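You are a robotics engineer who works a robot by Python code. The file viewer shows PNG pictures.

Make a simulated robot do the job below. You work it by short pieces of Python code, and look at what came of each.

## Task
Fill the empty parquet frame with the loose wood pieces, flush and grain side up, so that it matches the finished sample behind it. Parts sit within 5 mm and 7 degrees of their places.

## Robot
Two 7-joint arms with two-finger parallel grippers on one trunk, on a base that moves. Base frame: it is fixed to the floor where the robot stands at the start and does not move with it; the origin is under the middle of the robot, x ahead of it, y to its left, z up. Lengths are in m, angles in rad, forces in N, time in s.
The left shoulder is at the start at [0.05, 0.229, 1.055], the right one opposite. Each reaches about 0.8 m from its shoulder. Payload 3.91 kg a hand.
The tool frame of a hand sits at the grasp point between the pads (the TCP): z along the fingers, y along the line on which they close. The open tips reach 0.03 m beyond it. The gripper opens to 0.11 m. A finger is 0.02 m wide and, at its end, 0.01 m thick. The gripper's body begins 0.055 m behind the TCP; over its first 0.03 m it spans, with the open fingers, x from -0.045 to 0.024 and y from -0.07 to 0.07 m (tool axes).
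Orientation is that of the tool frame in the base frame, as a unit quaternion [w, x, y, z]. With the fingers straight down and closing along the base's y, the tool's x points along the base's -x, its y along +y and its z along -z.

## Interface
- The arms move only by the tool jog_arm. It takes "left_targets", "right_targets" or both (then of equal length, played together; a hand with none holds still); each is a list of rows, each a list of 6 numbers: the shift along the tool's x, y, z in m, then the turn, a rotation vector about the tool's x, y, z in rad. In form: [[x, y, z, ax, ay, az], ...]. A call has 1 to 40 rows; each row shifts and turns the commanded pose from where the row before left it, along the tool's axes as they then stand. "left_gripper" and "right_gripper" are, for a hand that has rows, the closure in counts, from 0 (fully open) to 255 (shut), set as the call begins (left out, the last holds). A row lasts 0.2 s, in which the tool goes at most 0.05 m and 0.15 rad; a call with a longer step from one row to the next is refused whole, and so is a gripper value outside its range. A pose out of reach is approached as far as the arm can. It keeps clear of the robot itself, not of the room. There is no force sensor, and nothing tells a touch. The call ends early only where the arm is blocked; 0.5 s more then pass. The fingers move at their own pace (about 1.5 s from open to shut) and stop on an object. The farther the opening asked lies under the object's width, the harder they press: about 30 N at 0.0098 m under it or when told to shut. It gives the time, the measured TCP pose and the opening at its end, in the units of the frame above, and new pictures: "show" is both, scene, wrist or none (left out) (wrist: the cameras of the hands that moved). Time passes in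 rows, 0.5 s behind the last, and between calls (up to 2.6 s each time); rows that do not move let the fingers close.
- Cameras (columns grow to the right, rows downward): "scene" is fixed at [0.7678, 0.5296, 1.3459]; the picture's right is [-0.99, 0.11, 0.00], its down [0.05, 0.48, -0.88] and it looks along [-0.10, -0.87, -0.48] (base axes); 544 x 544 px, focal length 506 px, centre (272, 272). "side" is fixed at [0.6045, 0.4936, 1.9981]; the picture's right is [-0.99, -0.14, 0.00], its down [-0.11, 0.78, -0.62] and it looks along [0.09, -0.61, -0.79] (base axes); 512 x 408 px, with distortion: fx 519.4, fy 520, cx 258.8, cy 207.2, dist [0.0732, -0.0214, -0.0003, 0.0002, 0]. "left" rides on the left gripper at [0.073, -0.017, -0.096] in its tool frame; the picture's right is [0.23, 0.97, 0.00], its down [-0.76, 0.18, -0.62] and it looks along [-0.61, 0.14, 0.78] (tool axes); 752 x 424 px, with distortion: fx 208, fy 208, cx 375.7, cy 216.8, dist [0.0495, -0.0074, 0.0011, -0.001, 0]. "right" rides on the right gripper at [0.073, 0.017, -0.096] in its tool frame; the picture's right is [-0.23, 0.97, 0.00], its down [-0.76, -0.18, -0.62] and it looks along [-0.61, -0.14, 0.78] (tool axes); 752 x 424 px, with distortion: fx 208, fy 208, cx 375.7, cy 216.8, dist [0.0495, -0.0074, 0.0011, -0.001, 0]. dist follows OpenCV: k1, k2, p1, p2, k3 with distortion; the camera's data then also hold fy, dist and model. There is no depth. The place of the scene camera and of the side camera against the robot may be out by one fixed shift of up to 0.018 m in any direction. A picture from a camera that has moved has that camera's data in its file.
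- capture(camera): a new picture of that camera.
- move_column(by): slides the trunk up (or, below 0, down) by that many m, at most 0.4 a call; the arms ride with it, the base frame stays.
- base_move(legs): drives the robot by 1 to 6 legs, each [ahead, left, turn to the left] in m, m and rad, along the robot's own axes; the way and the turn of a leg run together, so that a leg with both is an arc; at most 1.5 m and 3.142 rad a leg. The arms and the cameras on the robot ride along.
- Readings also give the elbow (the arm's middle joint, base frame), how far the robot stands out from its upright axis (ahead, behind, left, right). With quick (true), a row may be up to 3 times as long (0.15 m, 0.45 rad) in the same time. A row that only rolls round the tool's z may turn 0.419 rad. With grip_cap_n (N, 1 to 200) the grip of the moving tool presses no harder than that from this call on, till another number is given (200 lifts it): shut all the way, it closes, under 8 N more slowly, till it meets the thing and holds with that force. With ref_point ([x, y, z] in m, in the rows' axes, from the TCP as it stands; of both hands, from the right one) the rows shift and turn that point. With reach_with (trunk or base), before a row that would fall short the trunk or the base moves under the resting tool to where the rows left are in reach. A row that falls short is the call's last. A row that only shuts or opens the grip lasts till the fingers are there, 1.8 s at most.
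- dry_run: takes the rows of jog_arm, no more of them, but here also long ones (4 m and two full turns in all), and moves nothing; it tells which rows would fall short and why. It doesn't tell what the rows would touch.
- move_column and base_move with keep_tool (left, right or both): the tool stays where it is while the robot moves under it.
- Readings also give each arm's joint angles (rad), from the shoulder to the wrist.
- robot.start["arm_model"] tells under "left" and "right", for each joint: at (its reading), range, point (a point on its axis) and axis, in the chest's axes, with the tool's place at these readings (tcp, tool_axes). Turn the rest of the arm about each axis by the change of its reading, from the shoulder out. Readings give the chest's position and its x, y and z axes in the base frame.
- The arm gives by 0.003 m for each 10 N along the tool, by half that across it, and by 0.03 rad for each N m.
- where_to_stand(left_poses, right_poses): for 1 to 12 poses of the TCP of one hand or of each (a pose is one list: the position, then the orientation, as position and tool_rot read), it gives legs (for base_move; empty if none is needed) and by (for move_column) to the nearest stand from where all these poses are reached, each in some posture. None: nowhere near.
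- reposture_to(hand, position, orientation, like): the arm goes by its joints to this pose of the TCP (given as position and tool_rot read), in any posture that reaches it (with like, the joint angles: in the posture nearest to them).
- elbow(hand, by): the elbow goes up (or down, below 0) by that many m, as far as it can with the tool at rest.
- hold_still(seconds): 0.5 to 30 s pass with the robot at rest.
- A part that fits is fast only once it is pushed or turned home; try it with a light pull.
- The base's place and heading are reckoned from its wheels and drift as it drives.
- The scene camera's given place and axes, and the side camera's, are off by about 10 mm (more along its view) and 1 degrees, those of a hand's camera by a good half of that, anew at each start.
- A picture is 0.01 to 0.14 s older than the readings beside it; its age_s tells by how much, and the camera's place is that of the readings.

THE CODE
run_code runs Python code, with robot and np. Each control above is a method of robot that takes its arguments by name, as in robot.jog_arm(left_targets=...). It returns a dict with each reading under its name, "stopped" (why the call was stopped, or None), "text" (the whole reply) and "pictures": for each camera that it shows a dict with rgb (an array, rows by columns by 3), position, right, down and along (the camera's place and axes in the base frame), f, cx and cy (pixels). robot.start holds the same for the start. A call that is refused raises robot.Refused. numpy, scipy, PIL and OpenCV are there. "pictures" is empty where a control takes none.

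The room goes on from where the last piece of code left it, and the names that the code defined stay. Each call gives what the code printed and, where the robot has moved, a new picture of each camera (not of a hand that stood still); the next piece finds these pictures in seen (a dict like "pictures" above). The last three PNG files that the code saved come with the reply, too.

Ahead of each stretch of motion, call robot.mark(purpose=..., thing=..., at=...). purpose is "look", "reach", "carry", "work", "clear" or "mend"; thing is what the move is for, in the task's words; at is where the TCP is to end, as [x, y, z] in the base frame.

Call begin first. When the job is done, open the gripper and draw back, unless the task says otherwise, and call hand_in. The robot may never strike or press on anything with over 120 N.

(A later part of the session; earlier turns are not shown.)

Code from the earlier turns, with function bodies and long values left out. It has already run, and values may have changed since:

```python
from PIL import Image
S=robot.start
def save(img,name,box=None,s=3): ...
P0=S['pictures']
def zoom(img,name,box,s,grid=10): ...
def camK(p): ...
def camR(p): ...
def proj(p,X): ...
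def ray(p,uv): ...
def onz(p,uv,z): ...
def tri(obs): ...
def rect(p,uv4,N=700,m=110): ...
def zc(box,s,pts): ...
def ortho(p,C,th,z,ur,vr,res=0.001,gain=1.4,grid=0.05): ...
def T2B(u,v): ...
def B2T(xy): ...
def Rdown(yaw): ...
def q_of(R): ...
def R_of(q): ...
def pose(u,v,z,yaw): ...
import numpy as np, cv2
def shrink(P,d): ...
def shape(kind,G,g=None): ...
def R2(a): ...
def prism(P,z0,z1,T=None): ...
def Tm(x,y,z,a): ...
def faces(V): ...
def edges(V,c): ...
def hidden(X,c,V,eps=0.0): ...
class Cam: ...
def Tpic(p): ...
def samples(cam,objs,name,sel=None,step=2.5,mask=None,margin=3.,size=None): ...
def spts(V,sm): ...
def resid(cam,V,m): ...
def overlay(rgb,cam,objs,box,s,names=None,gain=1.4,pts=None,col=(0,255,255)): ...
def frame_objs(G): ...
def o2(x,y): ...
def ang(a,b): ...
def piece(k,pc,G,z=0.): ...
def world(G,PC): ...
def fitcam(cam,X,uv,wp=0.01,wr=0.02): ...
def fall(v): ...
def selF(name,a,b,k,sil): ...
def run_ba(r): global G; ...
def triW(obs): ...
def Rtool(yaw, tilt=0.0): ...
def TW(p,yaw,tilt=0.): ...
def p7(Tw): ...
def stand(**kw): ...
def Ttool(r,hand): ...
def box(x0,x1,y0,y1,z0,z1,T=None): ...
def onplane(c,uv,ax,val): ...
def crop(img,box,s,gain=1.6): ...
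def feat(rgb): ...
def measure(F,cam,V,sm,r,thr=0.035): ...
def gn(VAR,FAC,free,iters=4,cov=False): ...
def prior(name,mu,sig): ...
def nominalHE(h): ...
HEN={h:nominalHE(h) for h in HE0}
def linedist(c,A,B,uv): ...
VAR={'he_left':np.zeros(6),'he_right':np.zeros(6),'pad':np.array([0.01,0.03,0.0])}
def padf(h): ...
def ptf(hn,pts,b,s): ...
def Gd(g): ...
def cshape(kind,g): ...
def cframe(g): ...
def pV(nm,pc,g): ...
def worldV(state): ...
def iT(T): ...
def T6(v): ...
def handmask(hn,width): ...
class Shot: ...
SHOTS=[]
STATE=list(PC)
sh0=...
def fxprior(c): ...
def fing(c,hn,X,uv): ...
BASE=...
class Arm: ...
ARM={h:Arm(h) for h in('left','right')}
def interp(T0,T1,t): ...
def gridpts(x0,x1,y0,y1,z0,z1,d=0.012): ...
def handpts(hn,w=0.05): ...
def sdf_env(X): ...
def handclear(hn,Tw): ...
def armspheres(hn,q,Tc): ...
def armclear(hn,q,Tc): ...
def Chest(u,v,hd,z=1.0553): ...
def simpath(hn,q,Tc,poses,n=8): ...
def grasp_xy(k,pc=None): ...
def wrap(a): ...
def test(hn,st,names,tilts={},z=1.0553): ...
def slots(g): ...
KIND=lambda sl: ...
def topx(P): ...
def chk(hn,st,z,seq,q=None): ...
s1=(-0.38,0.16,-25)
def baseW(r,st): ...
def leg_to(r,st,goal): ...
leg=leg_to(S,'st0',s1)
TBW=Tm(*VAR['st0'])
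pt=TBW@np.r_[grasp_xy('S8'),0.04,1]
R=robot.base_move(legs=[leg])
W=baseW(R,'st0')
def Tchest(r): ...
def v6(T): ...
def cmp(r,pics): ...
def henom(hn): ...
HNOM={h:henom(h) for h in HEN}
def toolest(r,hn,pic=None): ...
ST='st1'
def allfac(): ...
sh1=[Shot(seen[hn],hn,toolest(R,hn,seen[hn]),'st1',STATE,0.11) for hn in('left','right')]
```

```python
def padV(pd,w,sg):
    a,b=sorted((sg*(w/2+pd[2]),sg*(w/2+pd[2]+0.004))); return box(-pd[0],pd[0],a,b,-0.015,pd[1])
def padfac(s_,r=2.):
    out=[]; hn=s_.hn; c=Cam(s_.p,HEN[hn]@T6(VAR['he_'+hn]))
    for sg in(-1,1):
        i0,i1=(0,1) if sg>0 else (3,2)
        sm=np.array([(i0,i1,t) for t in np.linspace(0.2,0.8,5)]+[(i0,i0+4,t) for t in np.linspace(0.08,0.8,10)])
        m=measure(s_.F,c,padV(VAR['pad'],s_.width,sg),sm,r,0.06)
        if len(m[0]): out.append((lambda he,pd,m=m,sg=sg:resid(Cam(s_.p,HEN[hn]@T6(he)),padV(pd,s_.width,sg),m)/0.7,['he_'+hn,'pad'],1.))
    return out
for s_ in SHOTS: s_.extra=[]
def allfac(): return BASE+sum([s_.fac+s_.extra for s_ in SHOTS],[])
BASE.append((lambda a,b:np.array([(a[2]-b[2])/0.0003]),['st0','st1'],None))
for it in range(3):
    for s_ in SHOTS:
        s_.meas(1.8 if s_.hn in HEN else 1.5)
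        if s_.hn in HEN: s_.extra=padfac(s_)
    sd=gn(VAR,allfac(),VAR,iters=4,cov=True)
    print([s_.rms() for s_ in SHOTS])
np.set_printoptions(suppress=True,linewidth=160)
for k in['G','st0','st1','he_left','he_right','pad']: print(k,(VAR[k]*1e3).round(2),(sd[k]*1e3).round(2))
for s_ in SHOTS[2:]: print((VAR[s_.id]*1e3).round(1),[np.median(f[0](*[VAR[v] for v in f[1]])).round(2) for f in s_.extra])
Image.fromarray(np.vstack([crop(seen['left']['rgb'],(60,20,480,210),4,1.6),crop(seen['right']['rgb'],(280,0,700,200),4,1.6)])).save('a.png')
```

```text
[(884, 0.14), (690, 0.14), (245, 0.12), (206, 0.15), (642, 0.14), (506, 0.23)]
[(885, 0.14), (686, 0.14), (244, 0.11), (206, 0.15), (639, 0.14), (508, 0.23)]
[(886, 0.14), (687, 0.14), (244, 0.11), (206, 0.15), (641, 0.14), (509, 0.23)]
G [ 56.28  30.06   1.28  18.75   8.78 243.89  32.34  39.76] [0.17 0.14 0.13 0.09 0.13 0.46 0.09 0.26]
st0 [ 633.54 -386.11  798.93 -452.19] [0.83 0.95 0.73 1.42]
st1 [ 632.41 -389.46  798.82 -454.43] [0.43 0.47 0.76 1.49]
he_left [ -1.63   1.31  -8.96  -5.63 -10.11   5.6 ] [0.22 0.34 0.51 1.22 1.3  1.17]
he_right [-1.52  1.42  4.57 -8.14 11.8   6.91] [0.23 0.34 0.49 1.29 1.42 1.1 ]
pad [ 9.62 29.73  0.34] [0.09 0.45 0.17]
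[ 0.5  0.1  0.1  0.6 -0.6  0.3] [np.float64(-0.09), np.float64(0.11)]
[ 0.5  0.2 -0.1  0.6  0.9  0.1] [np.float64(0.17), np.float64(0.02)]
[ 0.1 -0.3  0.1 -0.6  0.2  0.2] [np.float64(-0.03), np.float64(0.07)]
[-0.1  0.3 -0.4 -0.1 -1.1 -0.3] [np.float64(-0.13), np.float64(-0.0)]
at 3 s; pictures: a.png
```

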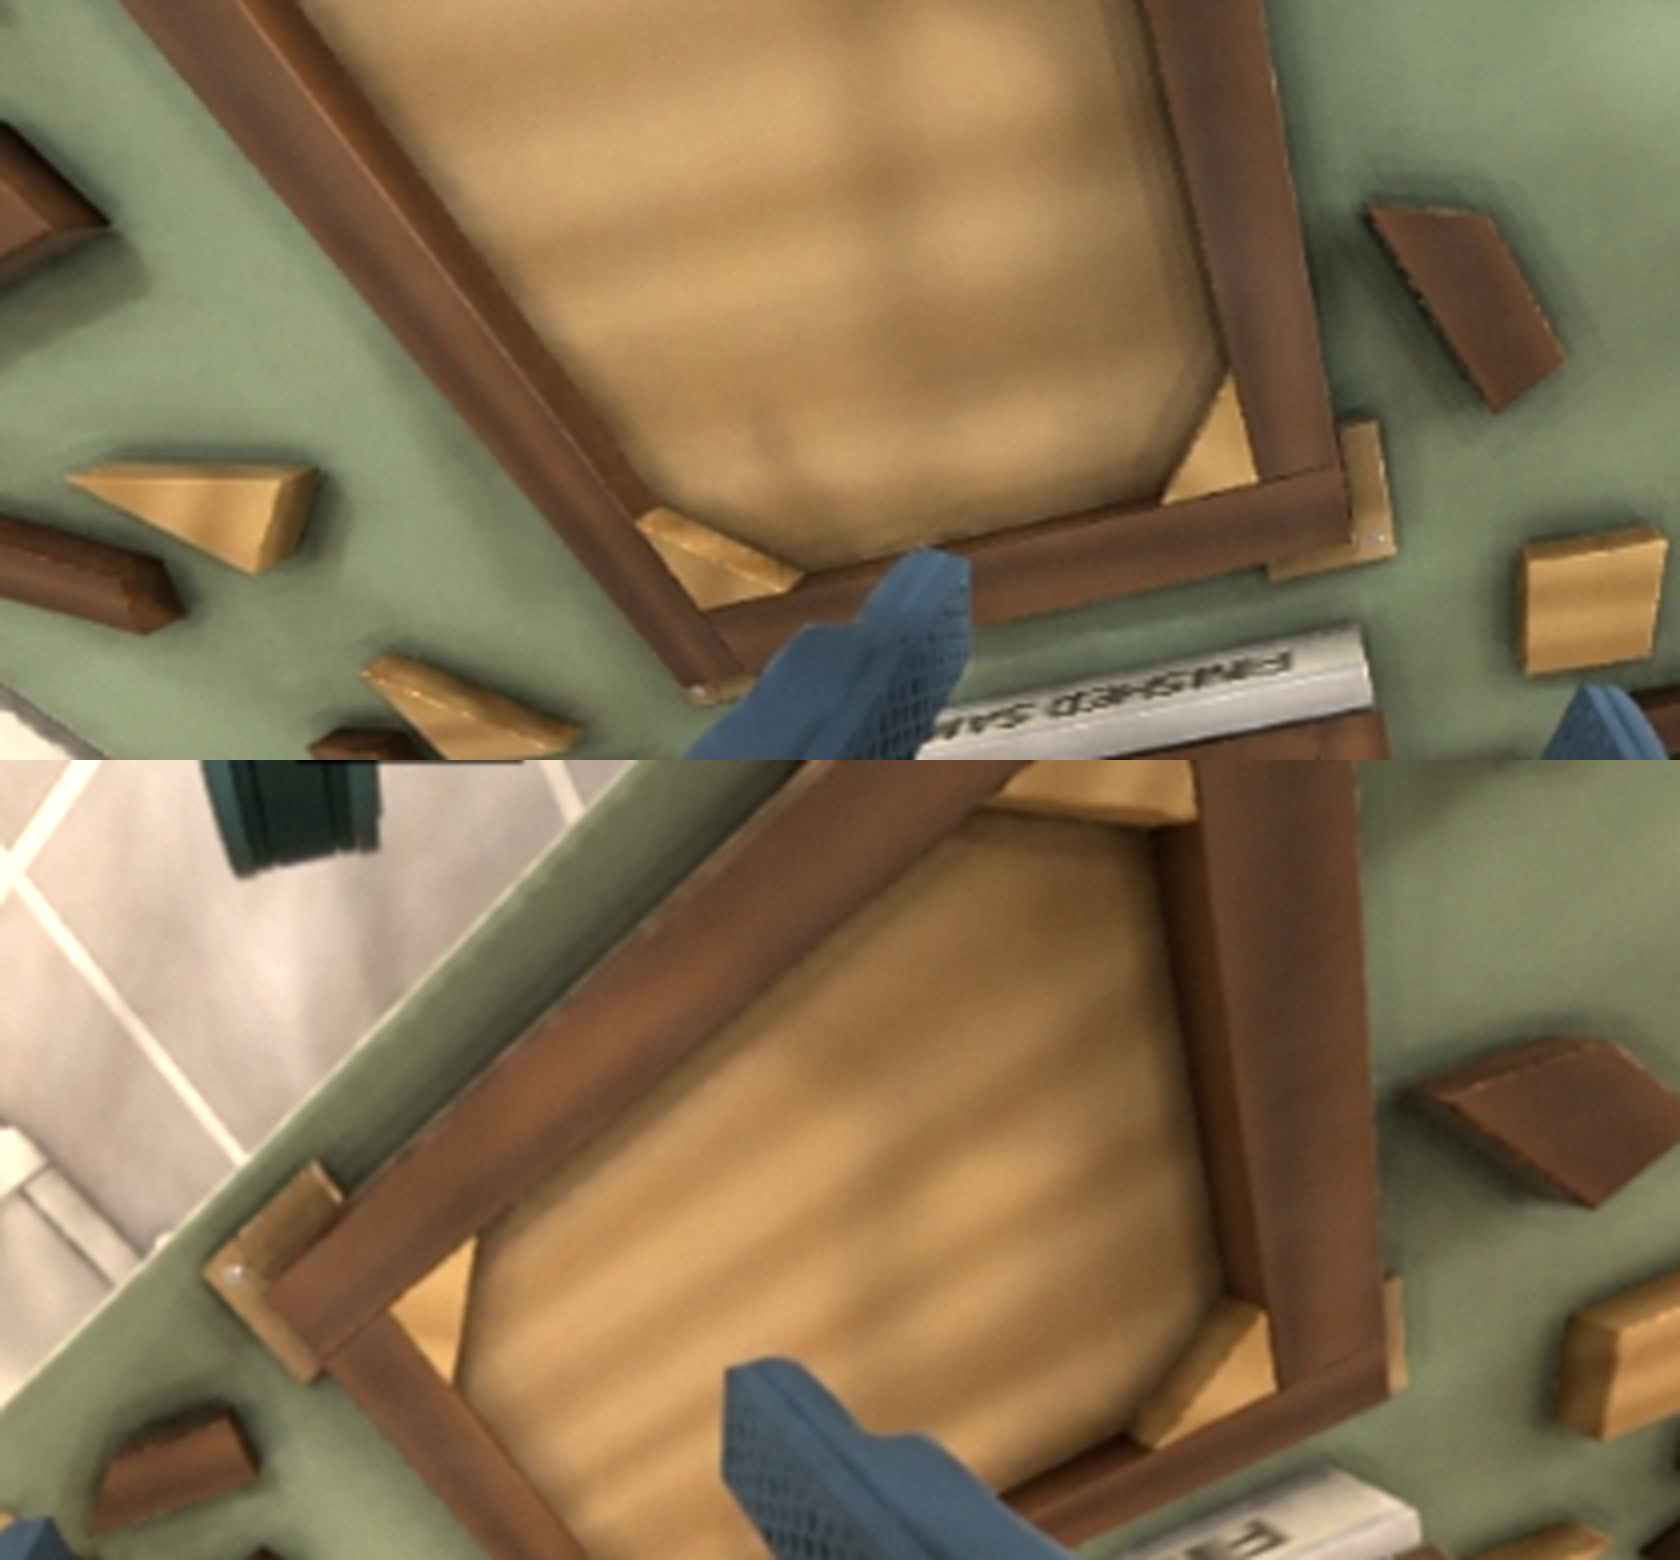

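```python
src5=r'''
def P5(T,yref=None):
    "pose -> (x,y,z,yaw,tilt) in the world"
    y=np.degrees(np.arctan2(-T[0,1],T[1,1])); 
    if yref is not None: y=yref+wrap(y-yref)
    f=np.array([np.cos(np.radians(y)),np.sin(np.radians(y)),0]); return np.r_[T[:3,3],y,np.degrees(np.arctan2(f@T[:3,2],-T[2,2]))]
def T5(p): return TW(p[:3],p[3],p[4])
def smooth(wp,blend=0.03):
    wp=[np.array(w,float) for w in wp]; W=np.array([1,1,1,0.001,0.003]); out=[wp[0]]
    for i in range(1,len(wp)-1):
        a,b,c=wp[i-1],wp[i],wp[i+1]; la=np.linalg.norm((a-b)*W); lc=np.linalg.norm((c-b)*W)
        if la<1e-6 or lc<1e-6: out.append(b); continue
        A=b+(a-b)*min(blend/la,0.5); C=b+(c-b)*min(blend/lc,0.5)
        out+=[(1-t)**2*A+2*t*(1-t)*b+t*t*C for t in np.linspace(0,1,9)]
    out.append(wp[-1]); return np.array(out)
def timed(path,v=0.04,w=7.8,acc=0.4,n=None):
    d=np.diff(path,axis=0); c=np.maximum(np.linalg.norm(d[:,:3],axis=1)/v,np.hypot(d[:,3],d[:,4])/w)+1e-9; s=np.r_[0,np.cumsum(c)]; L=s[-1]
    N=n or 1
    while True:
        k=np.arange(N); sp=np.minimum(1,np.minimum((k+1)*acc,(N-k)*acc*0.7))
        if sp.sum()>=L: break
        N+=1
    ss=np.cumsum(sp)/sp.sum()*L
    return np.stack([np.interp(ss,s,path[:,j]) for j in range(5)],1)
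def counts(w): return int(np.clip(round(255*(1-w/0.11)),0,255))
def mkrows(hn,Tend,via=(),yaw=None,blend=0.03,**kw):
    T0=CUR[hn]; p0=P5(T0,YAW[hn]); p1=P5(Tend,p0[3] if yaw is None else yaw)
    ps=timed(smooth([p0]+list(via)+[p1],blend),**kw); E0=v6(iT(T5(p0))@T0); E1=v6(iT(T5(p1))@Tend); N=len(ps)
    Ts=[T5(p)@T6(E0+(E1-E0)*(i+1)/N) for i,p in enumerate(ps)]
    rows=[[float(x) for x in v6(iT(a)@b)] for a,b in zip([T0]+Ts,Ts)]
    return rows,Ts,p1[3]
def brief(r,hn):
    Tw=iT(Tm(*VAR[ST])); e=Tw@np.r_[r[hn+'_elbow'],1]; T=Tw@toolest(r,hn)
    print('t',r['time_s'],hn,'stopped',r['stopped'],'w',r[hn+'_width'],'elbow',e[:3].round(3),'chest z',r['chest position'][2],'q',np.round(r[hn+'_joint angles'],2),'read-cmd',(v6(iT(CUR[hn])@T)*1e3).round(1))
    if r['stopped'] or 'short' in r['text']: print(r['text'])
def play(plans,grip={},show='wrist',dry=True,**kw):
    global R
    N=max(len(p[0]) for p in plans.values()); a={}
    for hn,p in plans.items():
        a[hn+'_targets']=p[0]+[[0.]*6]*(N-len(p[0]))
    if dry:
        d=robot.dry_run(**a)
        if 'every row is in reach' not in d['text']: raise RuntimeError(d['text'])
    for hn in grip: a[hn+'_gripper']=counts(grip[hn])
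    if show: a['show']=show
    R=robot.jog_arm(**a,**kw)
    for hn,p in plans.items():
        PURE[hn]=PURE[hn]@iT(CUR[hn])@p[1][-1]; CUR[hn]=p[1][-1]; YAW[hn]=p[2]; brief(R,hn)
    return R
def still(hn,n=1): return ([[0.]*6]*n,[CUR[hn]]*n,YAW[hn])
def mark(purpose,thing,Tw): robot.mark(purpose=purpose,thing=thing,at=[round(float(x),4) for x in (Tm(*VAR[ST])@Tw)[:3,3]])
def check(hn,plan,w=0.05):
    Tc=iT(Tm(*VAR[ST]))@Tchest(R); q=np.array(R[hn+'_joint angles']); Ti=iT(Tc); cl=np.full(5,9.); hc=np.full(4,9.); ew=0; hp=handpts(hn,w)
    for T in plan[1]:
        q,e=ARM[hn].ik(Ti@T,q); ew=max(ew,e); cl=np.minimum(cl,armclear(hn,q,Tc)); hc=np.minimum(hc,sdf_env(hp@T[:3,:3].T+T[:3,3])[:4].min(1))
    print('check',hn,len(plan[0]),'rows; err %.3f'%ew,'q',q.round(2),'elbow',(Tc@np.r_[ARM[hn].fk(q)[1][3],1])[:3].round(3),'arm',cl.round(3),'hand',hc.round(3))
def fingerclear(T,w,skip=()):
    X=np.concatenate([gridpts(-0.01,0.01,*sorted((sg*w/2,sg*(w/2+0.01))),0.012,0.03,0.003) for sg in(-1,1)]); X=X@T[:3,:3].T+T[:3,3]; out={}
    for k,V in worldV(STATE).items():
        if k in skip: continue
        N,D=faces(V); d=(X@N.T-D).max(1).min()
        if d<0.01: out[k]=round(float(d),4)
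    return out
NAME={'S':'short dark wood piece','L':'long dark wood piece','Q':'light square wood piece','T':'light triangular wood piece','X':'star wood piece'}
def pwidth(k):
    P=cshape(k[0],VAR['G']); return P[:,1].max()-P[:,1].min()
def gpose(k,yaw,tilt=0.,depth=0.008,along=0.,side=0.):
    "TCP pose for a grip on loose piece k; depth: lowest finger corner below the piece's top"
    pc=VAR[k]; a=np.degrees(pc[2]); m=90 if k[0] in 'QX' else 180; y=a+m*round((yaw-a)/m)
    P=cshape(k[0],VAR['G']); o=np.array([0.006 if k[0]=='S' else 0.,(P[:,1].max()+P[:,1].min())/2])
    T=TW((0,0,0),y,tilt); tip=np.r_[pc[:2]+R2(pc[2])@o+R2(np.radians(y))@[along,side],VAR['G'][3]-depth+0.01*abs(np.sin(np.radians(tilt)))]
    T[:3,3]=tip-T[:3,2]*0.03; return T,y
def up(T,d):
    T=T.copy(); T[2,3]+=d; return T
'''
open('mot.py','w').write(src5); exec(src5)
CUR={s_.hn:s_.tool() for s_ in sh1}; PURE={h:CUR[h].copy() for h in CUR}; YAW={h:P5(CUR[h])[3] for h in CUR}
print({h:P5(CUR[h]).round(3) for h in CUR})
Tg,y=gpose('S8',-108); Th=up(Tg,0.035); print(fingerclear(Tg,0.044))
pl=mkrows('right',Th,via=[P5(up(Tg,0.09),y)],yaw=y); check('right',pl)
mark('reach',NAME['S'],Tg)
play({'right':pl},{'right':0.044}); print(R['text'])
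```

```text
{'left': array([  0.092,   0.135,   0.253, -25.895,   0.007]), 'right': array([ -0.149,  -0.105,   0.248, -25.923,   0.061])}
{'S8': 0.0076}
check right 14 rows; err 0.000 q [ 1.41  1.02 -1.34  2.02 -1.61  1.69 -0.7 ] elbow [-0.389 -0.376  0.232] arm [0.474 0.049 0.365 0.347 0.181] hand [0.463 0.204 0.306 0.283]
t 6.1 right stopped None w 0.0438 elbow [-0.387 -0.375  0.271] chest z 1.056 q [ 1.63  1.03 -1.62  2.02 -1.54  1.56 -0.7 ] read-cmd [ 1.4 -0.   0.9  2.  -1.  -2.5]
time_s: 6.1
left_position: [0.7746, -0.3091, 1.0515]
left_tool_rot: [0.0, 0.438, 0.899, 0.0]
left_width: 0.1102
left_joint angles: [1.763, 0.707, -1.227, 1.707, 1.799, -2.007, 1.079]
left_elbow: [0.8632, -0.0536, 1.1124]
right_position: [0.4174, -0.5498, 0.8741]
right_tool_rot: [-0.001, 0.923, 0.385, -0.001]
right_width: 0.0438
right_joint angles: [1.632, 1.026, -1.621, 2.023, -1.541, 1.56, -0.702]
right_elbow: [0.1196, -0.5568, 1.0694]
right joints allow a turn about the tool's z of: [3.665, -2.269]
trunk travel left (down, up): [-0.275, 0.228]
robot x, y, heading: [0.3586, -0.0786, -0.906]
stands out: [0.483, 0.295, 0.486, 0.546]
chest position: [0.3582, -0.0792, 1.056]
chest axes: [[0.6159, -0.7878, 0.0001], [0.7878, 0.6159, 0.0], [0.0, 0.0001, 1.0]]
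at 6 s; pictures: scene, right, side
```

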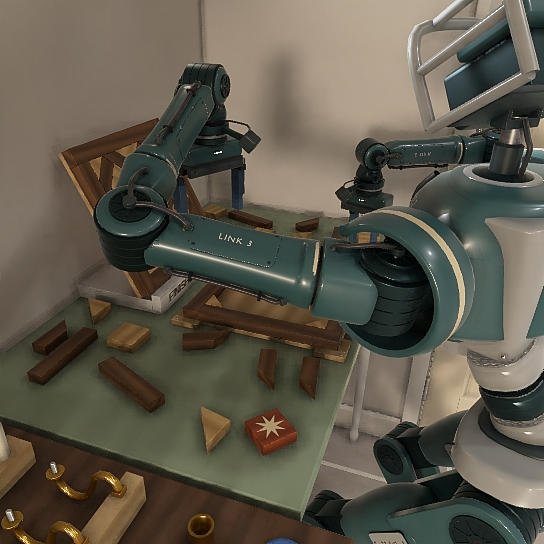

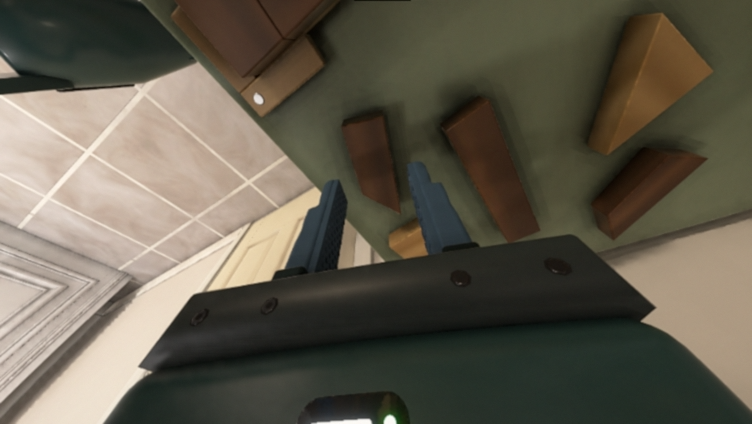

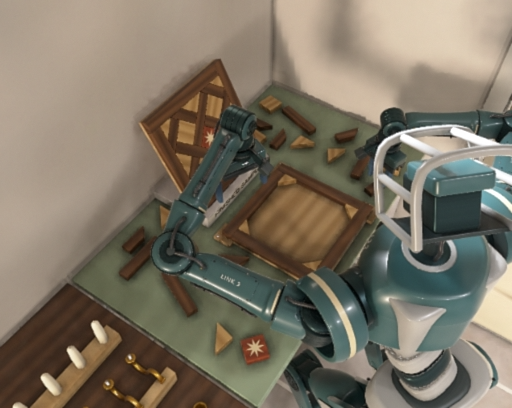

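```python
def snap(hn,held=None,n=3):
    pics=[robot.capture(camera=hn)['pictures'][hn] for _ in range(n)]
    p=dict(pics[0]); p['rgb']=np.mean([q['rgb'] for q in pics],0).round().astype(np.uint8)
    Tt=toolest(R,hn,p)
    s_=Shot(p,hn,Tt,ST,STATE,R[hn+'_width'],held); s_.extra=[]; s_.pure=PURE[hn].copy(); return s_
def local(s_,free=(),rs=(4,2.5,2)):
    for r_ in rs:
        s_.meas(r_,maxd=0.42); gn(VAR,s_.fac,[s_.id]+list(free))
def full(remeas=(),iters=3,pr=True):
    for s_ in remeas:
        s_.meas(2. if s_.hn in HEN else 1.5,maxd=0.42 if SHOTS.index(s_)>5 else 3)
    sd=gn(VAR,allfac(),VAR,iters=iters,cov=True)
    if pr:
        for k in['G',ST,'he_left','he_right','pad']: print(k,(VAR[k]*1e3).round(2),(sd[k]*1e3).round(2))
    return sd
s_=snap('right'); local(s_); s_.extra=padfac(s_); print(s_.rms(),(VAR[s_.id]*1e3).round(1))
sd=full([s_]); print(s_.rms(),(VAR[s_.id]*1e3).round(1),'vis-cmd',(v6(iT(CUR['right'])@s_.tool())*1e3).round(1))
s_.show('a.png',(160,0,740,270),3,2.2)
Image.fromarray(crop(s_.p['rgb'],(320,80,560,250),7,2.8)).save('b.png')
```

```text
(311, 0.28) [-1.1  1.8  1.   1.6  0.2 -0.6]
G [ 56.16  29.91   1.21  18.64   8.73 243.4   32.33  39.66] [0.14 0.11 0.1  0.07 0.12 0.37 0.08 0.26]
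st1 [ 632.09 -388.92  799.64 -456.19] [0.36 0.35 0.64 1.25]
he_left [ -1.48   1.25  -9.1   -5.43 -11.05   6.44] [0.21 0.33 0.43 1.21 1.24 1.11]
he_right [-1.21  1.24  4.57 -8.42 10.35  7.61] [0.18 0.32 0.42 1.08 1.19 0.98]
pad [ 9.62 29.91  0.43] [0.08 0.43 0.11]
(311, 0.17) [-0.2  0.4  0.3  0.7 -0.2 -0.4] vis-cmd [ 0.4  1.6  1.6  2.4 -1.5 -4.8]
at 6 s; pictures: a.png, b.png
```

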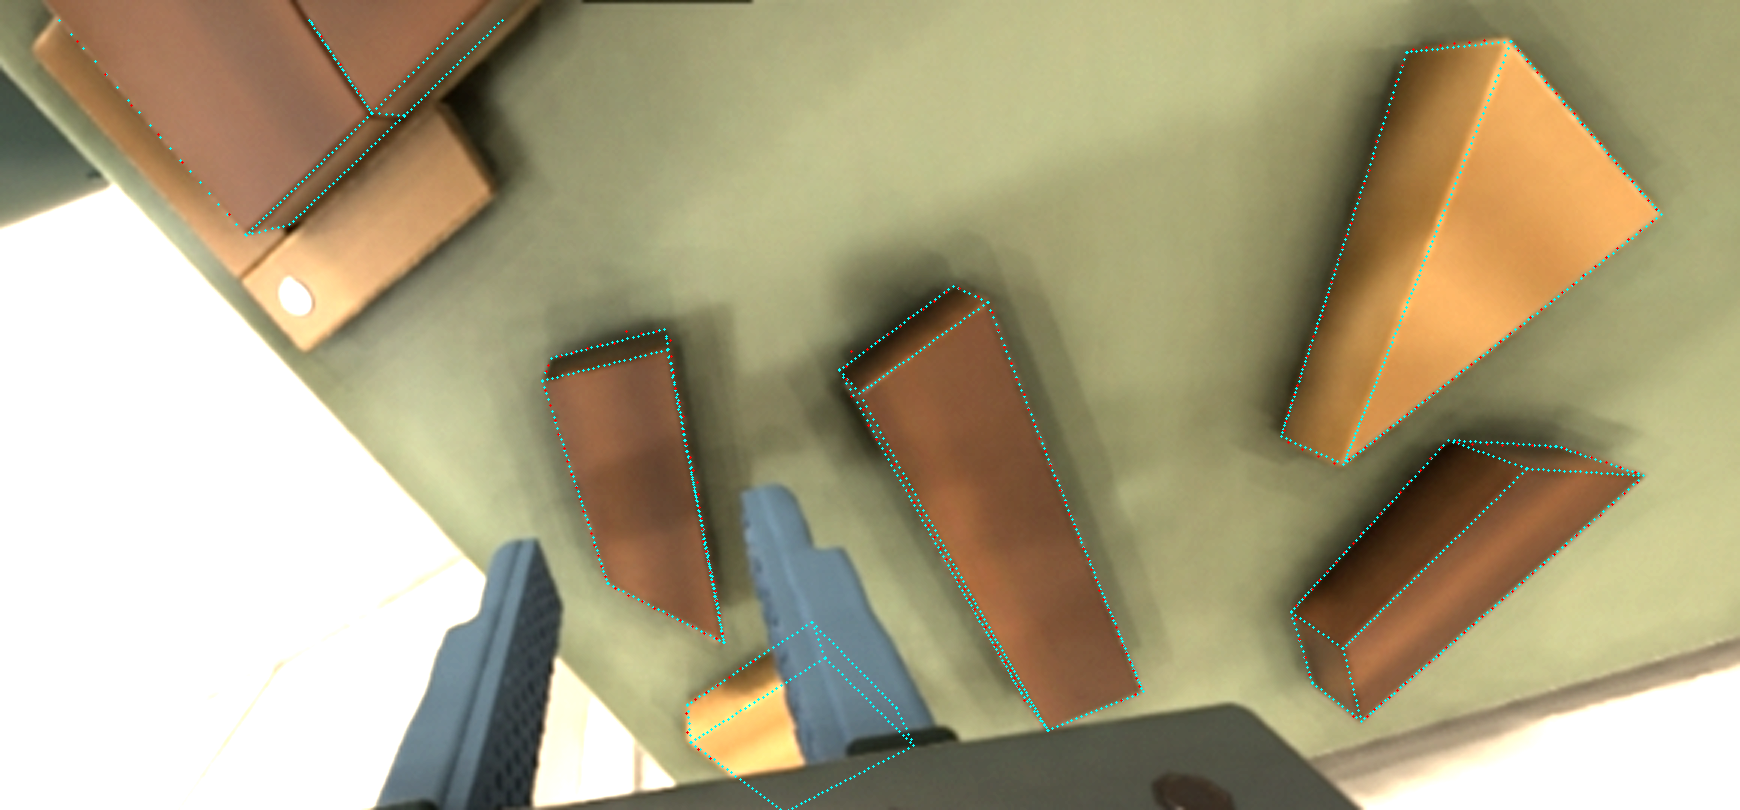

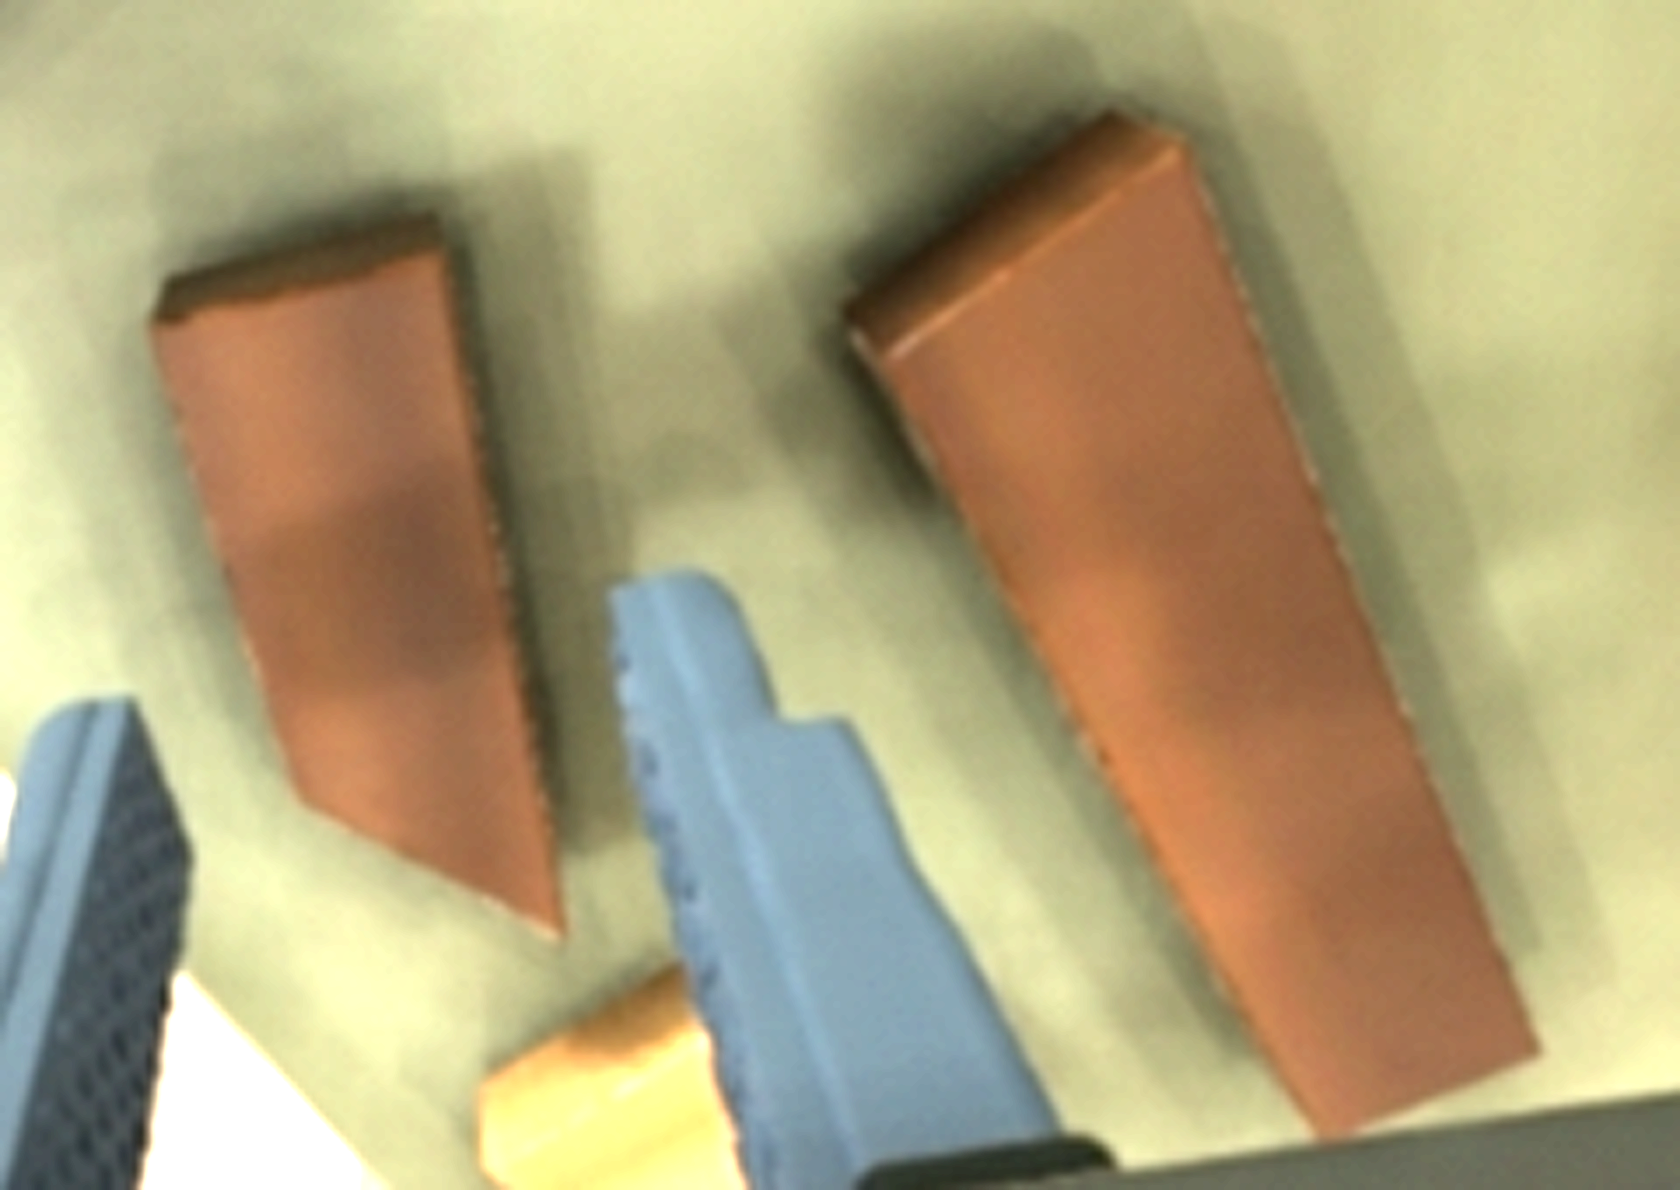

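```python
def heldV(nm,hp,g): return prism(cshape(nm[0],g),-g[3]/2,g[3]/2,HELD0[nm]@T6(hp))
HELD0={}; HELD={}
def sync(s_):
    T=s_.tool(); print('vis-cmd',(v6(iT(CUR[s_.hn])@T)*1e3).round(1),'vis-pure',(v6(iT(PURE[s_.hn])@T)*1e3).round(1)); CUR[s_.hn]=T
def grasp(hn,k,yaw,squeeze=0.005,via=(),**kw):
    Tg,y=gpose(k,yaw,**kw); print('fingers',fingerclear(Tg,R[hn+'_width']))
    play({hn:mkrows(hn,Tg,yaw=y,via=via,v=0.022,acc=0.7)},show=None)
    play({hn:still(hn)},{hn:pwidth(k)-squeeze},show=None,dry=False)
    nm=k+'h'; HELD0[nm]=iT(CUR[hn])@Tm(VAR[k][0],VAR[k][1],VAR['G'][3]/2,VAR[k][2]); VAR[nm]=np.zeros(6); HELD[hn]=nm; STATE.remove(k)
sync(s_)
grasp('right','S8',-108); print(R['text'],pwidth('S8'))
s_=snap('right','S8h'); s_.show('a.png',(160,0,740,270),3,2.2)
```

```text
vis-cmd [ 0.4  1.6  1.6  2.4 -1.5 -4.8] vis-pure [ 0.4  1.6  1.6  2.4 -1.5 -4.8]
fingers {'S8': 0.0076}
t 7.0 right stopped None w 0.0438 elbow [-0.389 -0.378  0.257] chest z 1.056 q [ 1.57  1.03 -1.65  2.02 -1.61  1.5  -0.69] read-cmd [ 0.3  0.1 -0.6  0.6 -0.   5.8]
t 7.8 right stopped None w 0.0285 elbow [-0.395 -0.377  0.255] chest z 1.056 q [ 1.56  1.03 -1.65  2.03 -1.61  1.49 -0.69] read-cmd [-0.4 -0.3 -0.6 -5.1  4.3  6.5]
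time_s: 7.8
left_position: [0.7746, -0.3092, 1.0515]
left_tool_rot: [0.0, 0.438, 0.899, 0.0]
left_width: 0.1102
left_joint angles: [1.763, 0.707, -1.227, 1.707, 1.799, -2.007, 1.079]
left_elbow: [0.8632, -0.0536, 1.1124]
right_position: [0.416, -0.5496, 0.8412]
right_tool_rot: [0.002, 0.925, 0.381, 0.003]
right_width: 0.0285
right_joint angles: [1.564, 1.035, -1.649, 2.03, -1.611, 1.491, -0.693]
right_elbow: [0.1112, -0.5538, 1.0545]
right joints allow a turn about the tool's z of: [3.665, -2.269]
trunk travel left (down, up): [-0.275, 0.228]
robot x, y, heading: [0.3586, -0.0786, -0.906]
stands out: [0.483, 0.295, 0.486, 0.548]
chest position: [0.3582, -0.0793, 1.056]
chest axes: [[0.6159, -0.7878, 0.0], [0.7878, 0.6159, 0.0], [0.0, 0.0, 1.0]] 0.02869689023124966
at 8 s; pictures: scene, right, side, a.png
```

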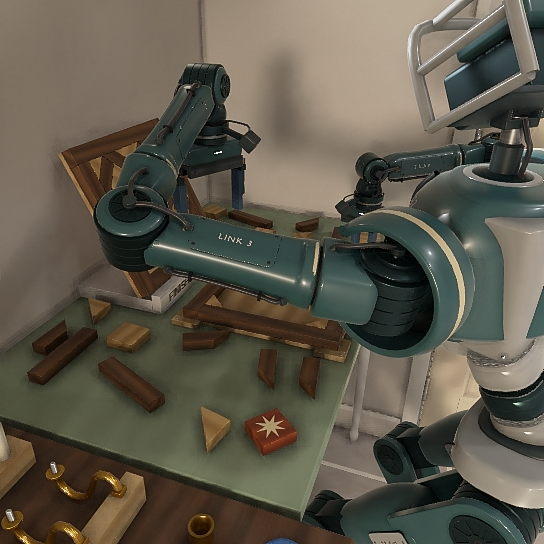

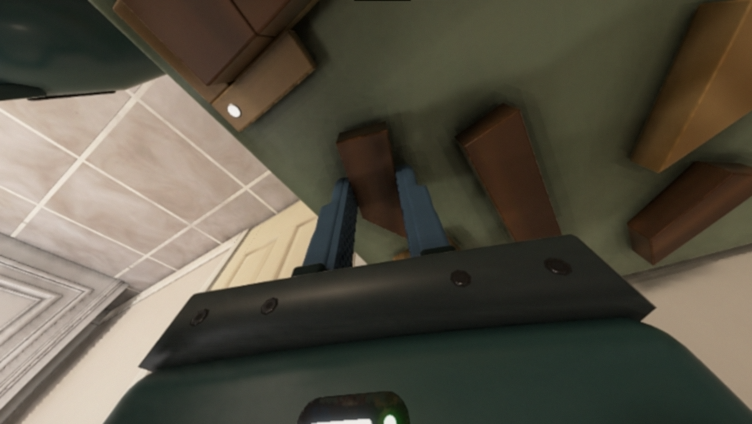

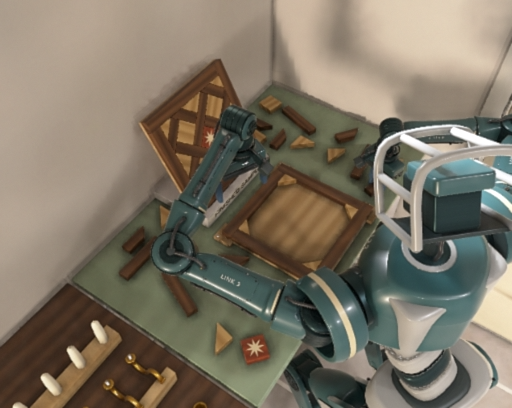

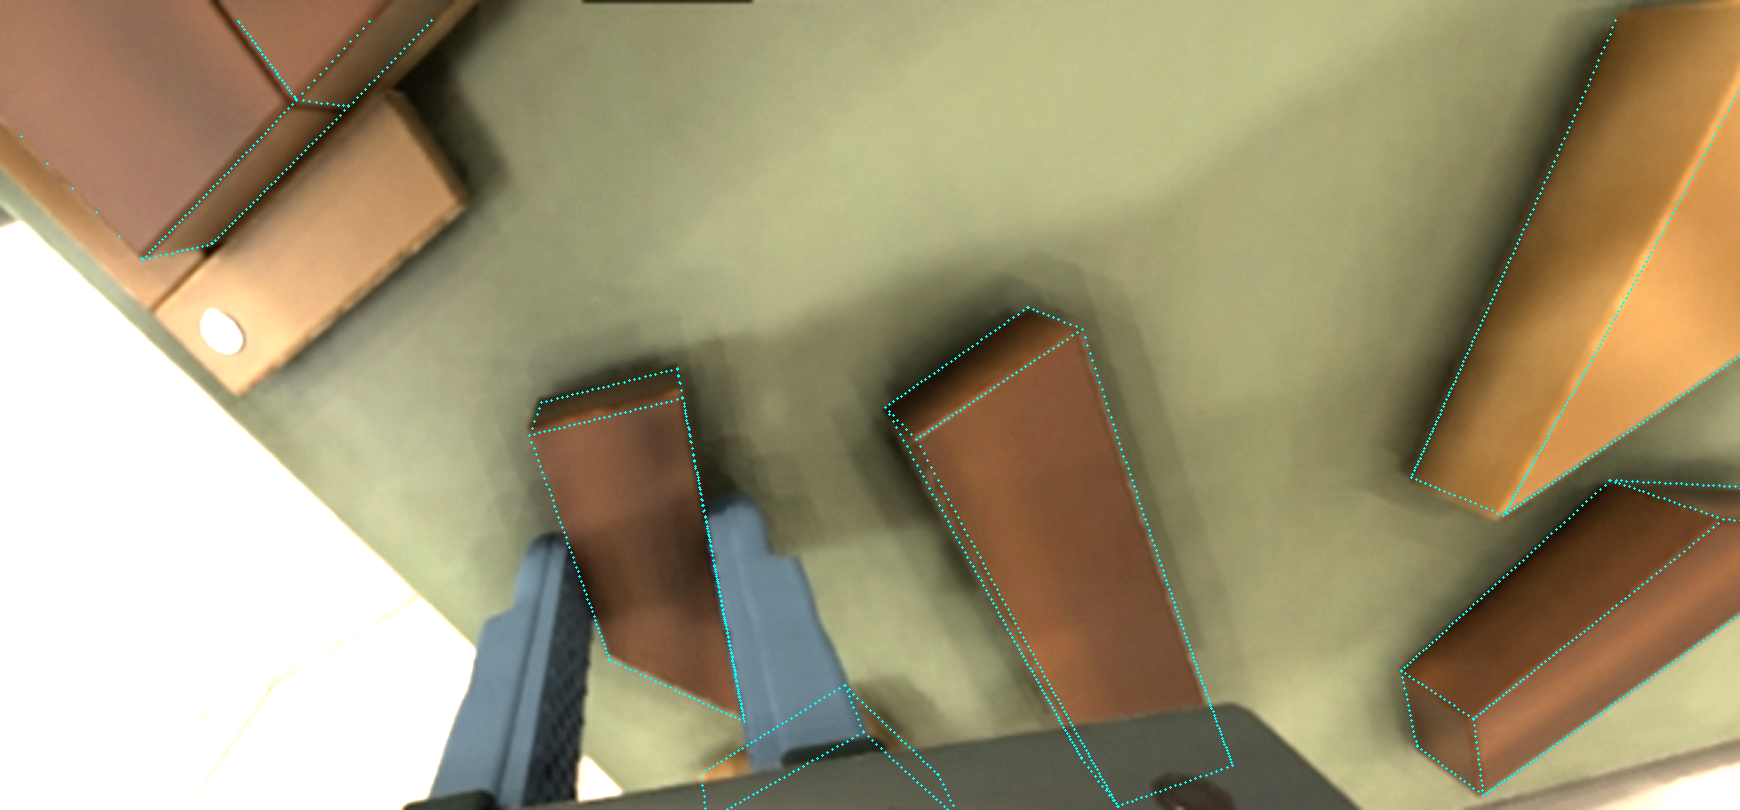

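```python
def heldprior(s_,ontable=False):
    nm=s_.held; P=cshape(nm[0],VAR['G']); cy=(P[:,1].max()+P[:,1].min())/2
    def f(hp):
        T=HELD0[nm]@T6(hp); c=T@[0,cy,0,1]; j=int(abs(T[1,1])>0.7)
        return np.r_[c[1]/0.0003,T[1,1-j]/(0.003 if nm[0]!='T' else 0.01),T[1,2]/0.006,hp[:3]/[0.003,0.003,0.001],hp[3:]/[0.02,0.02,0.05]]
    out=[(f,[nm],None)]
    if ontable:
        def g(hp,st,n,G_):
            T=iT(Tm(*st))@s_.Tt@T6(n)@HELD0[nm]@T6(hp); return np.array([(T[2,3]-G_[3]/2)/0.0003,T[2,0]/0.004,T[2,1]/0.006])
        out.append((g,[nm,s_.st,s_.id,'G'],None))
    return out
def local(s_,free=(),rs=(4,2.5,2)):
    for r_ in rs:
        s_.meas(r_,maxd=0.42); gn(VAR,s_.fac+s_.extra,[s_.id]+list(free)+([s_.held] if s_.held else []))
def inhand(nm):
    T=HELD0[nm]@T6(VAR[nm]); return 'in hand pos %s x-axis %s z-axis %s'%((T[:3,3]*1e3).round(2),T[:3,0].round(4),T[:3,2].round(4))
s_.extra=heldprior(s_,True); local(s_); print(s_.rms(),(VAR[s_.id]*1e3).round(1),inhand('S8h'))
full([s_]); print(s_.rms(),(VAR[s_.id]*1e3).round(1),inhand('S8h')); print('vis-cmd',(v6(iT(CUR['right'])@s_.tool())*1e3).round(1))
s_.show('a.png',(160,0,740,270),3,2.2)
src6=r'''
from scipy.optimize import linprog
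def contacts():
    g=VAR['G'].copy(); SLn=slots(g); g0=g.copy(); g0[2]=0; sc=g[5]/(8**.5*(g[0]+g[1])); g0[:2]*=sc
    Pn={n:pV(KIND(n),pc,g0) for n,pc in SLn.items()}; Fo=cframe(g); allp={**Pn,**Fo}; out=[]
    for a in Pn:
        A=Pn[a][:len(Pn[a])//2,:2]
        for b in allp:
            if b==a or (b in Pn and b<a): continue
            B=allp[b][:len(allp[b])//2,:2]
            for i in range(len(A)):
                p,q=A[i],A[(i+1)%len(A)]; l=np.linalg.norm(q-p); t=(q-p)/l; n=np.array([t[1],-t[0]])
                for j in range(len(B)):
                    r,s=B[j],B[(j+1)%len(B)]
                    if abs(n@(r-p))<0.0015 and abs(n@(s-p))<0.0015 and t@(s-r)<0:
                        lo=max(0,t@(s-p)); hi=min(l,t@(r-p))
                        if hi-lo>0.005:
                            for x in(lo,hi): out.append((a,b,p+t*x,n,g[2]/2+(g[2]/2 if b in Pn else n@(r-p))))
            if a[0]=='L' and b[0]=='F':
                for p in A:
                    k=int(b[1]); n=R2(k*np.pi/2)[:,0]
                    if abs(n@p-g[5]/2)<0.001: out.append((a,b,p,n,g[2]/2*2**.5))
    return SLn,out
def Jrow(SLn,a,P,n):
    d=P-SLn[a][:2]; return np.array([n[0],n[1],n@np.array([-d[1],d[0]])])
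def delta(SLn,sl,pc):
    m={'L':np.pi,'Q':np.pi/2,'X':np.pi/2}.get(sl[0],2*np.pi); d=pc-SLn[sl]; d[2]=(d[2]+m/2)%m-m/2; return d
def gaps(sl,pc=None):
    SLn,C=contacts(); D={s:delta(SLn,s,VAR[k]) for s,k in PLACED.items()}
    if pc is not None: D[sl]=delta(SLn,sl,np.array(pc))
    out={}
    for a,b,P,n,g0 in C:
        if sl in(a,b) and all(x in D or x[0] in 'FC' for x in(a,b)):
            out.setdefault(b if a==sl else a,[]).append(round(float(g0-Jrow(SLn,a,P,n)@D[a]+(Jrow(SLn,b,P,n)@D[b] if b in D else 0))*1e3,2))
    return out
def planLP(order,gmin=0.0003,dmax=0.002,emax=0.002,cap=0.0022,verbose=False):
    SLn,C=contacts(); D={s:delta(SLn,s,VAR[k]) for s,k in PLACED.items()}; order=[s for s in order if s not in D]; ix={s:i for i,s in enumerate(order)}
    N=len(order); NV=12*N+2   # per piece: d(3) e(2) c |d|(3) |e|(2) slack ; global t
    A=[];b=[]; sc=np.array([1,1,1/60.])   # mm, mm, mm at 60 mm
    def add(terms,rhs):
        r=np.zeros(NV)
        for i,v in terms: r[i]+=v
        A.append(r); b.append(rhs)
    for a,bb,P,n,g0 in C:
        g=g0*1e3; terms=[]; mem=[]
        for x,sg in((a,-1),(bb,1)):
            if x[0] in 'FC': continue
            J=Jrow(SLn,x,P,n)*sg
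            if x in D: g+=J@D[x]*1e3
            else: J=J*[1,1,1e3/60.]; terms+=[(12*ix[x]+j,-J[j]) for j in range(3)]; mem.append((ix[x],J))
        if not mem: continue
        i,J=max(mem,key=lambda m:m[0])
        add(terms+[(12*i+11,-1)],g-gmin*1e3)
        add(terms+[(12*i+3,-J[0]),(12*i+4,-J[1]),(12*i+5,1)],g)
    c=np.zeros(NV); bounds=[]
    for i,s in enumerate(order):
        o=12*i; add([(NV-1,1),(o+5,-1)],0)
        for j in range(5): add([(o+j,1),(o+6+j,-1)],0); add([(o+j,-1),(o+6+j,-1)],0)
        for an in np.arange(8)*np.pi/4: add([(o,np.cos(an)),(o+1,np.sin(an)),(o+11,-1)],dmax*1e3)
        c[o+5]=-1; c[o+6:o+8]=0.03; c[o+8]=1.0; c[o+9:o+11]=0.05; c[o+11]=30
        bounds+=[(None,None)]*3+[(-emax*1e3,emax*1e3)]*2+[(None,cap*1e3)]+[(0,None)]*6
    bounds+=[(0,0),(None,cap*1e3)]; c[-1]=-10
    r=linprog(c,np.array(A),np.array(b),bounds=bounds,method='highs'); x=r.x[:12*N].reshape(N,12)
    if verbose:
        for s,v in zip(order,x): print(s,'d',v[:3].round(1),'entry',v[3:5].round(1),'clear',v[5].round(2),'slack',v[11].round(2))
    else: print('clear',{s:round(float(v[5]),1) for s,v in zip(order,x)})
    return {s:(SLn[s]+v[:3]*[1e-3,1e-3,1/60.],v[3:5]*1e-3) for s,v in zip(order,x)}
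'''
open('lp.py','w').write(src6); exec(src6)
PLACED={}
ORDER='A1 B1 T1 Q1 L1 A2 B2 T2 Q2 L2 L3 A0 B0 T0 A3 B3 T3 Q3 Q0 L0 X'.split()
gs=VAR['G'].copy(); VAR['G'][2]=0.001; PL=planLP(ORDER,verbose=True); VAR['G']=gs
```

```text
(245, 0.2) [ 0.1  0.6  0.1  0.3 -0.6 -1.4] in hand pos [ 6.98 -0.19 31.97] x-axis [-1.      0.0013 -0.0024] z-axis [ 0.0024  0.0019 -1.    ]
G [ 56.09  29.87   1.13  18.62   8.73 243.34  32.34  39.64] [0.13 0.1  0.09 0.06 0.12 0.34 0.08 0.26]
st1 [ 631.99 -388.83  799.8  -456.71] [0.33 0.33 0.55 1.18]
he_left [ -1.44   1.3   -9.22  -5.37 -11.26   6.74] [0.21 0.32 0.41 1.21 1.23 1.09]
he_right [-1.15  1.28  4.44 -8.43 10.05  7.67] [0.17 0.29 0.38 0.99 1.08 0.93]
pad [ 9.62 29.86  0.47] [0.08 0.41 0.11]
(245, 0.19) [ 0.1  0.3  0.   0.4 -0.4 -1. ] in hand pos [ 7.01 -0.16 31.86] x-axis [-1.      0.0011 -0.0027] z-axis [ 0.0027  0.0019 -1.    ]
vis-cmd [-0.8  0.1 -0.6 -4.5  3.9  4.4]
A1 d [ 0.9 -0.2 -0. ] entry [-0.   1.9] clear 2.2 slack 0.0
B1 d [ 0.2 -0.4 -0. ] entry [1.2 2. ] clear 1.91 slack 0.0
T1 d [-0.2 -0.1 -0. ] entry [1.5 2. ] clear 1.85 slack 0.0
Q1 d [ 0.4 -0.6 -0. ] entry [2.  0.7] clear 2.2 slack 0.0
L1 d [-0.1 -1.1 -0. ] entry [2.  0.7] clear 2.2 slack 0.0
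A2 d [ 0.2 -0.1 -0. ] entry [-1.9  0.8] clear 2.2 slack 0.0
B2 d [ 1.1 -0.2 -0. ] entry [-2.   0.9] clear 1.18 slack 0.0
T2 d [ 1.1 -0.2 -0. ] entry [-2.   1.2] clear 1.54 slack 0.0
Q2 d [ 0.6 -0.7 -0. ] entry [-0.  2.] clear 1.71 slack 0.0
L2 d [ 0.  -0.1 -0. ] entry [1.6 0.5] clear 1.12 slack 0.0
L3 d [-0.3 -0.6 -0. ] entry [-0.5  2. ] clear 1.47 slack 0.0
A0 d [-0.2 -1.2 -0. ] entry [0.8 1. ] clear 1.12 slack 0.0
B0 d [ 0. -0. -0.] entry [ 2.  -1.7] clear 2.2 slack 0.0
T0 d [ 0.2  0.2 -0. ] entry [ 2.  -1.4] clear 1.7 slack 0.0
A3 d [-0.5  0.2 -0. ] entry [-0.2 -1.9] clear 2.2 slack 0.0
B3 d [-0.7 -0.  -0. ] entry [ 0.  -0.1] clear 1.12 slack 0.0
T3 d [-0.6 -0.1 -0. ] entry [-0. -0.] clear 1.12 slack 0.0
Q3 d [-0.  -0.3 -0. ] entry [-0.8  0.5] clear 1.23 slack 0.0
Q0 d [-0. -0. -0.] entry [ 0.5 -1.1] clear 1.44 slack 0.0
L0 d [-0.2 -0.  -0. ] entry [-0.  -0.4] clear 1.12 slack 0.0
X d [-0.6 -0.5 -0. ] entry [-0. -0.] clear 1.12 slack 0.0
at 8 s; pictures: a.png
```

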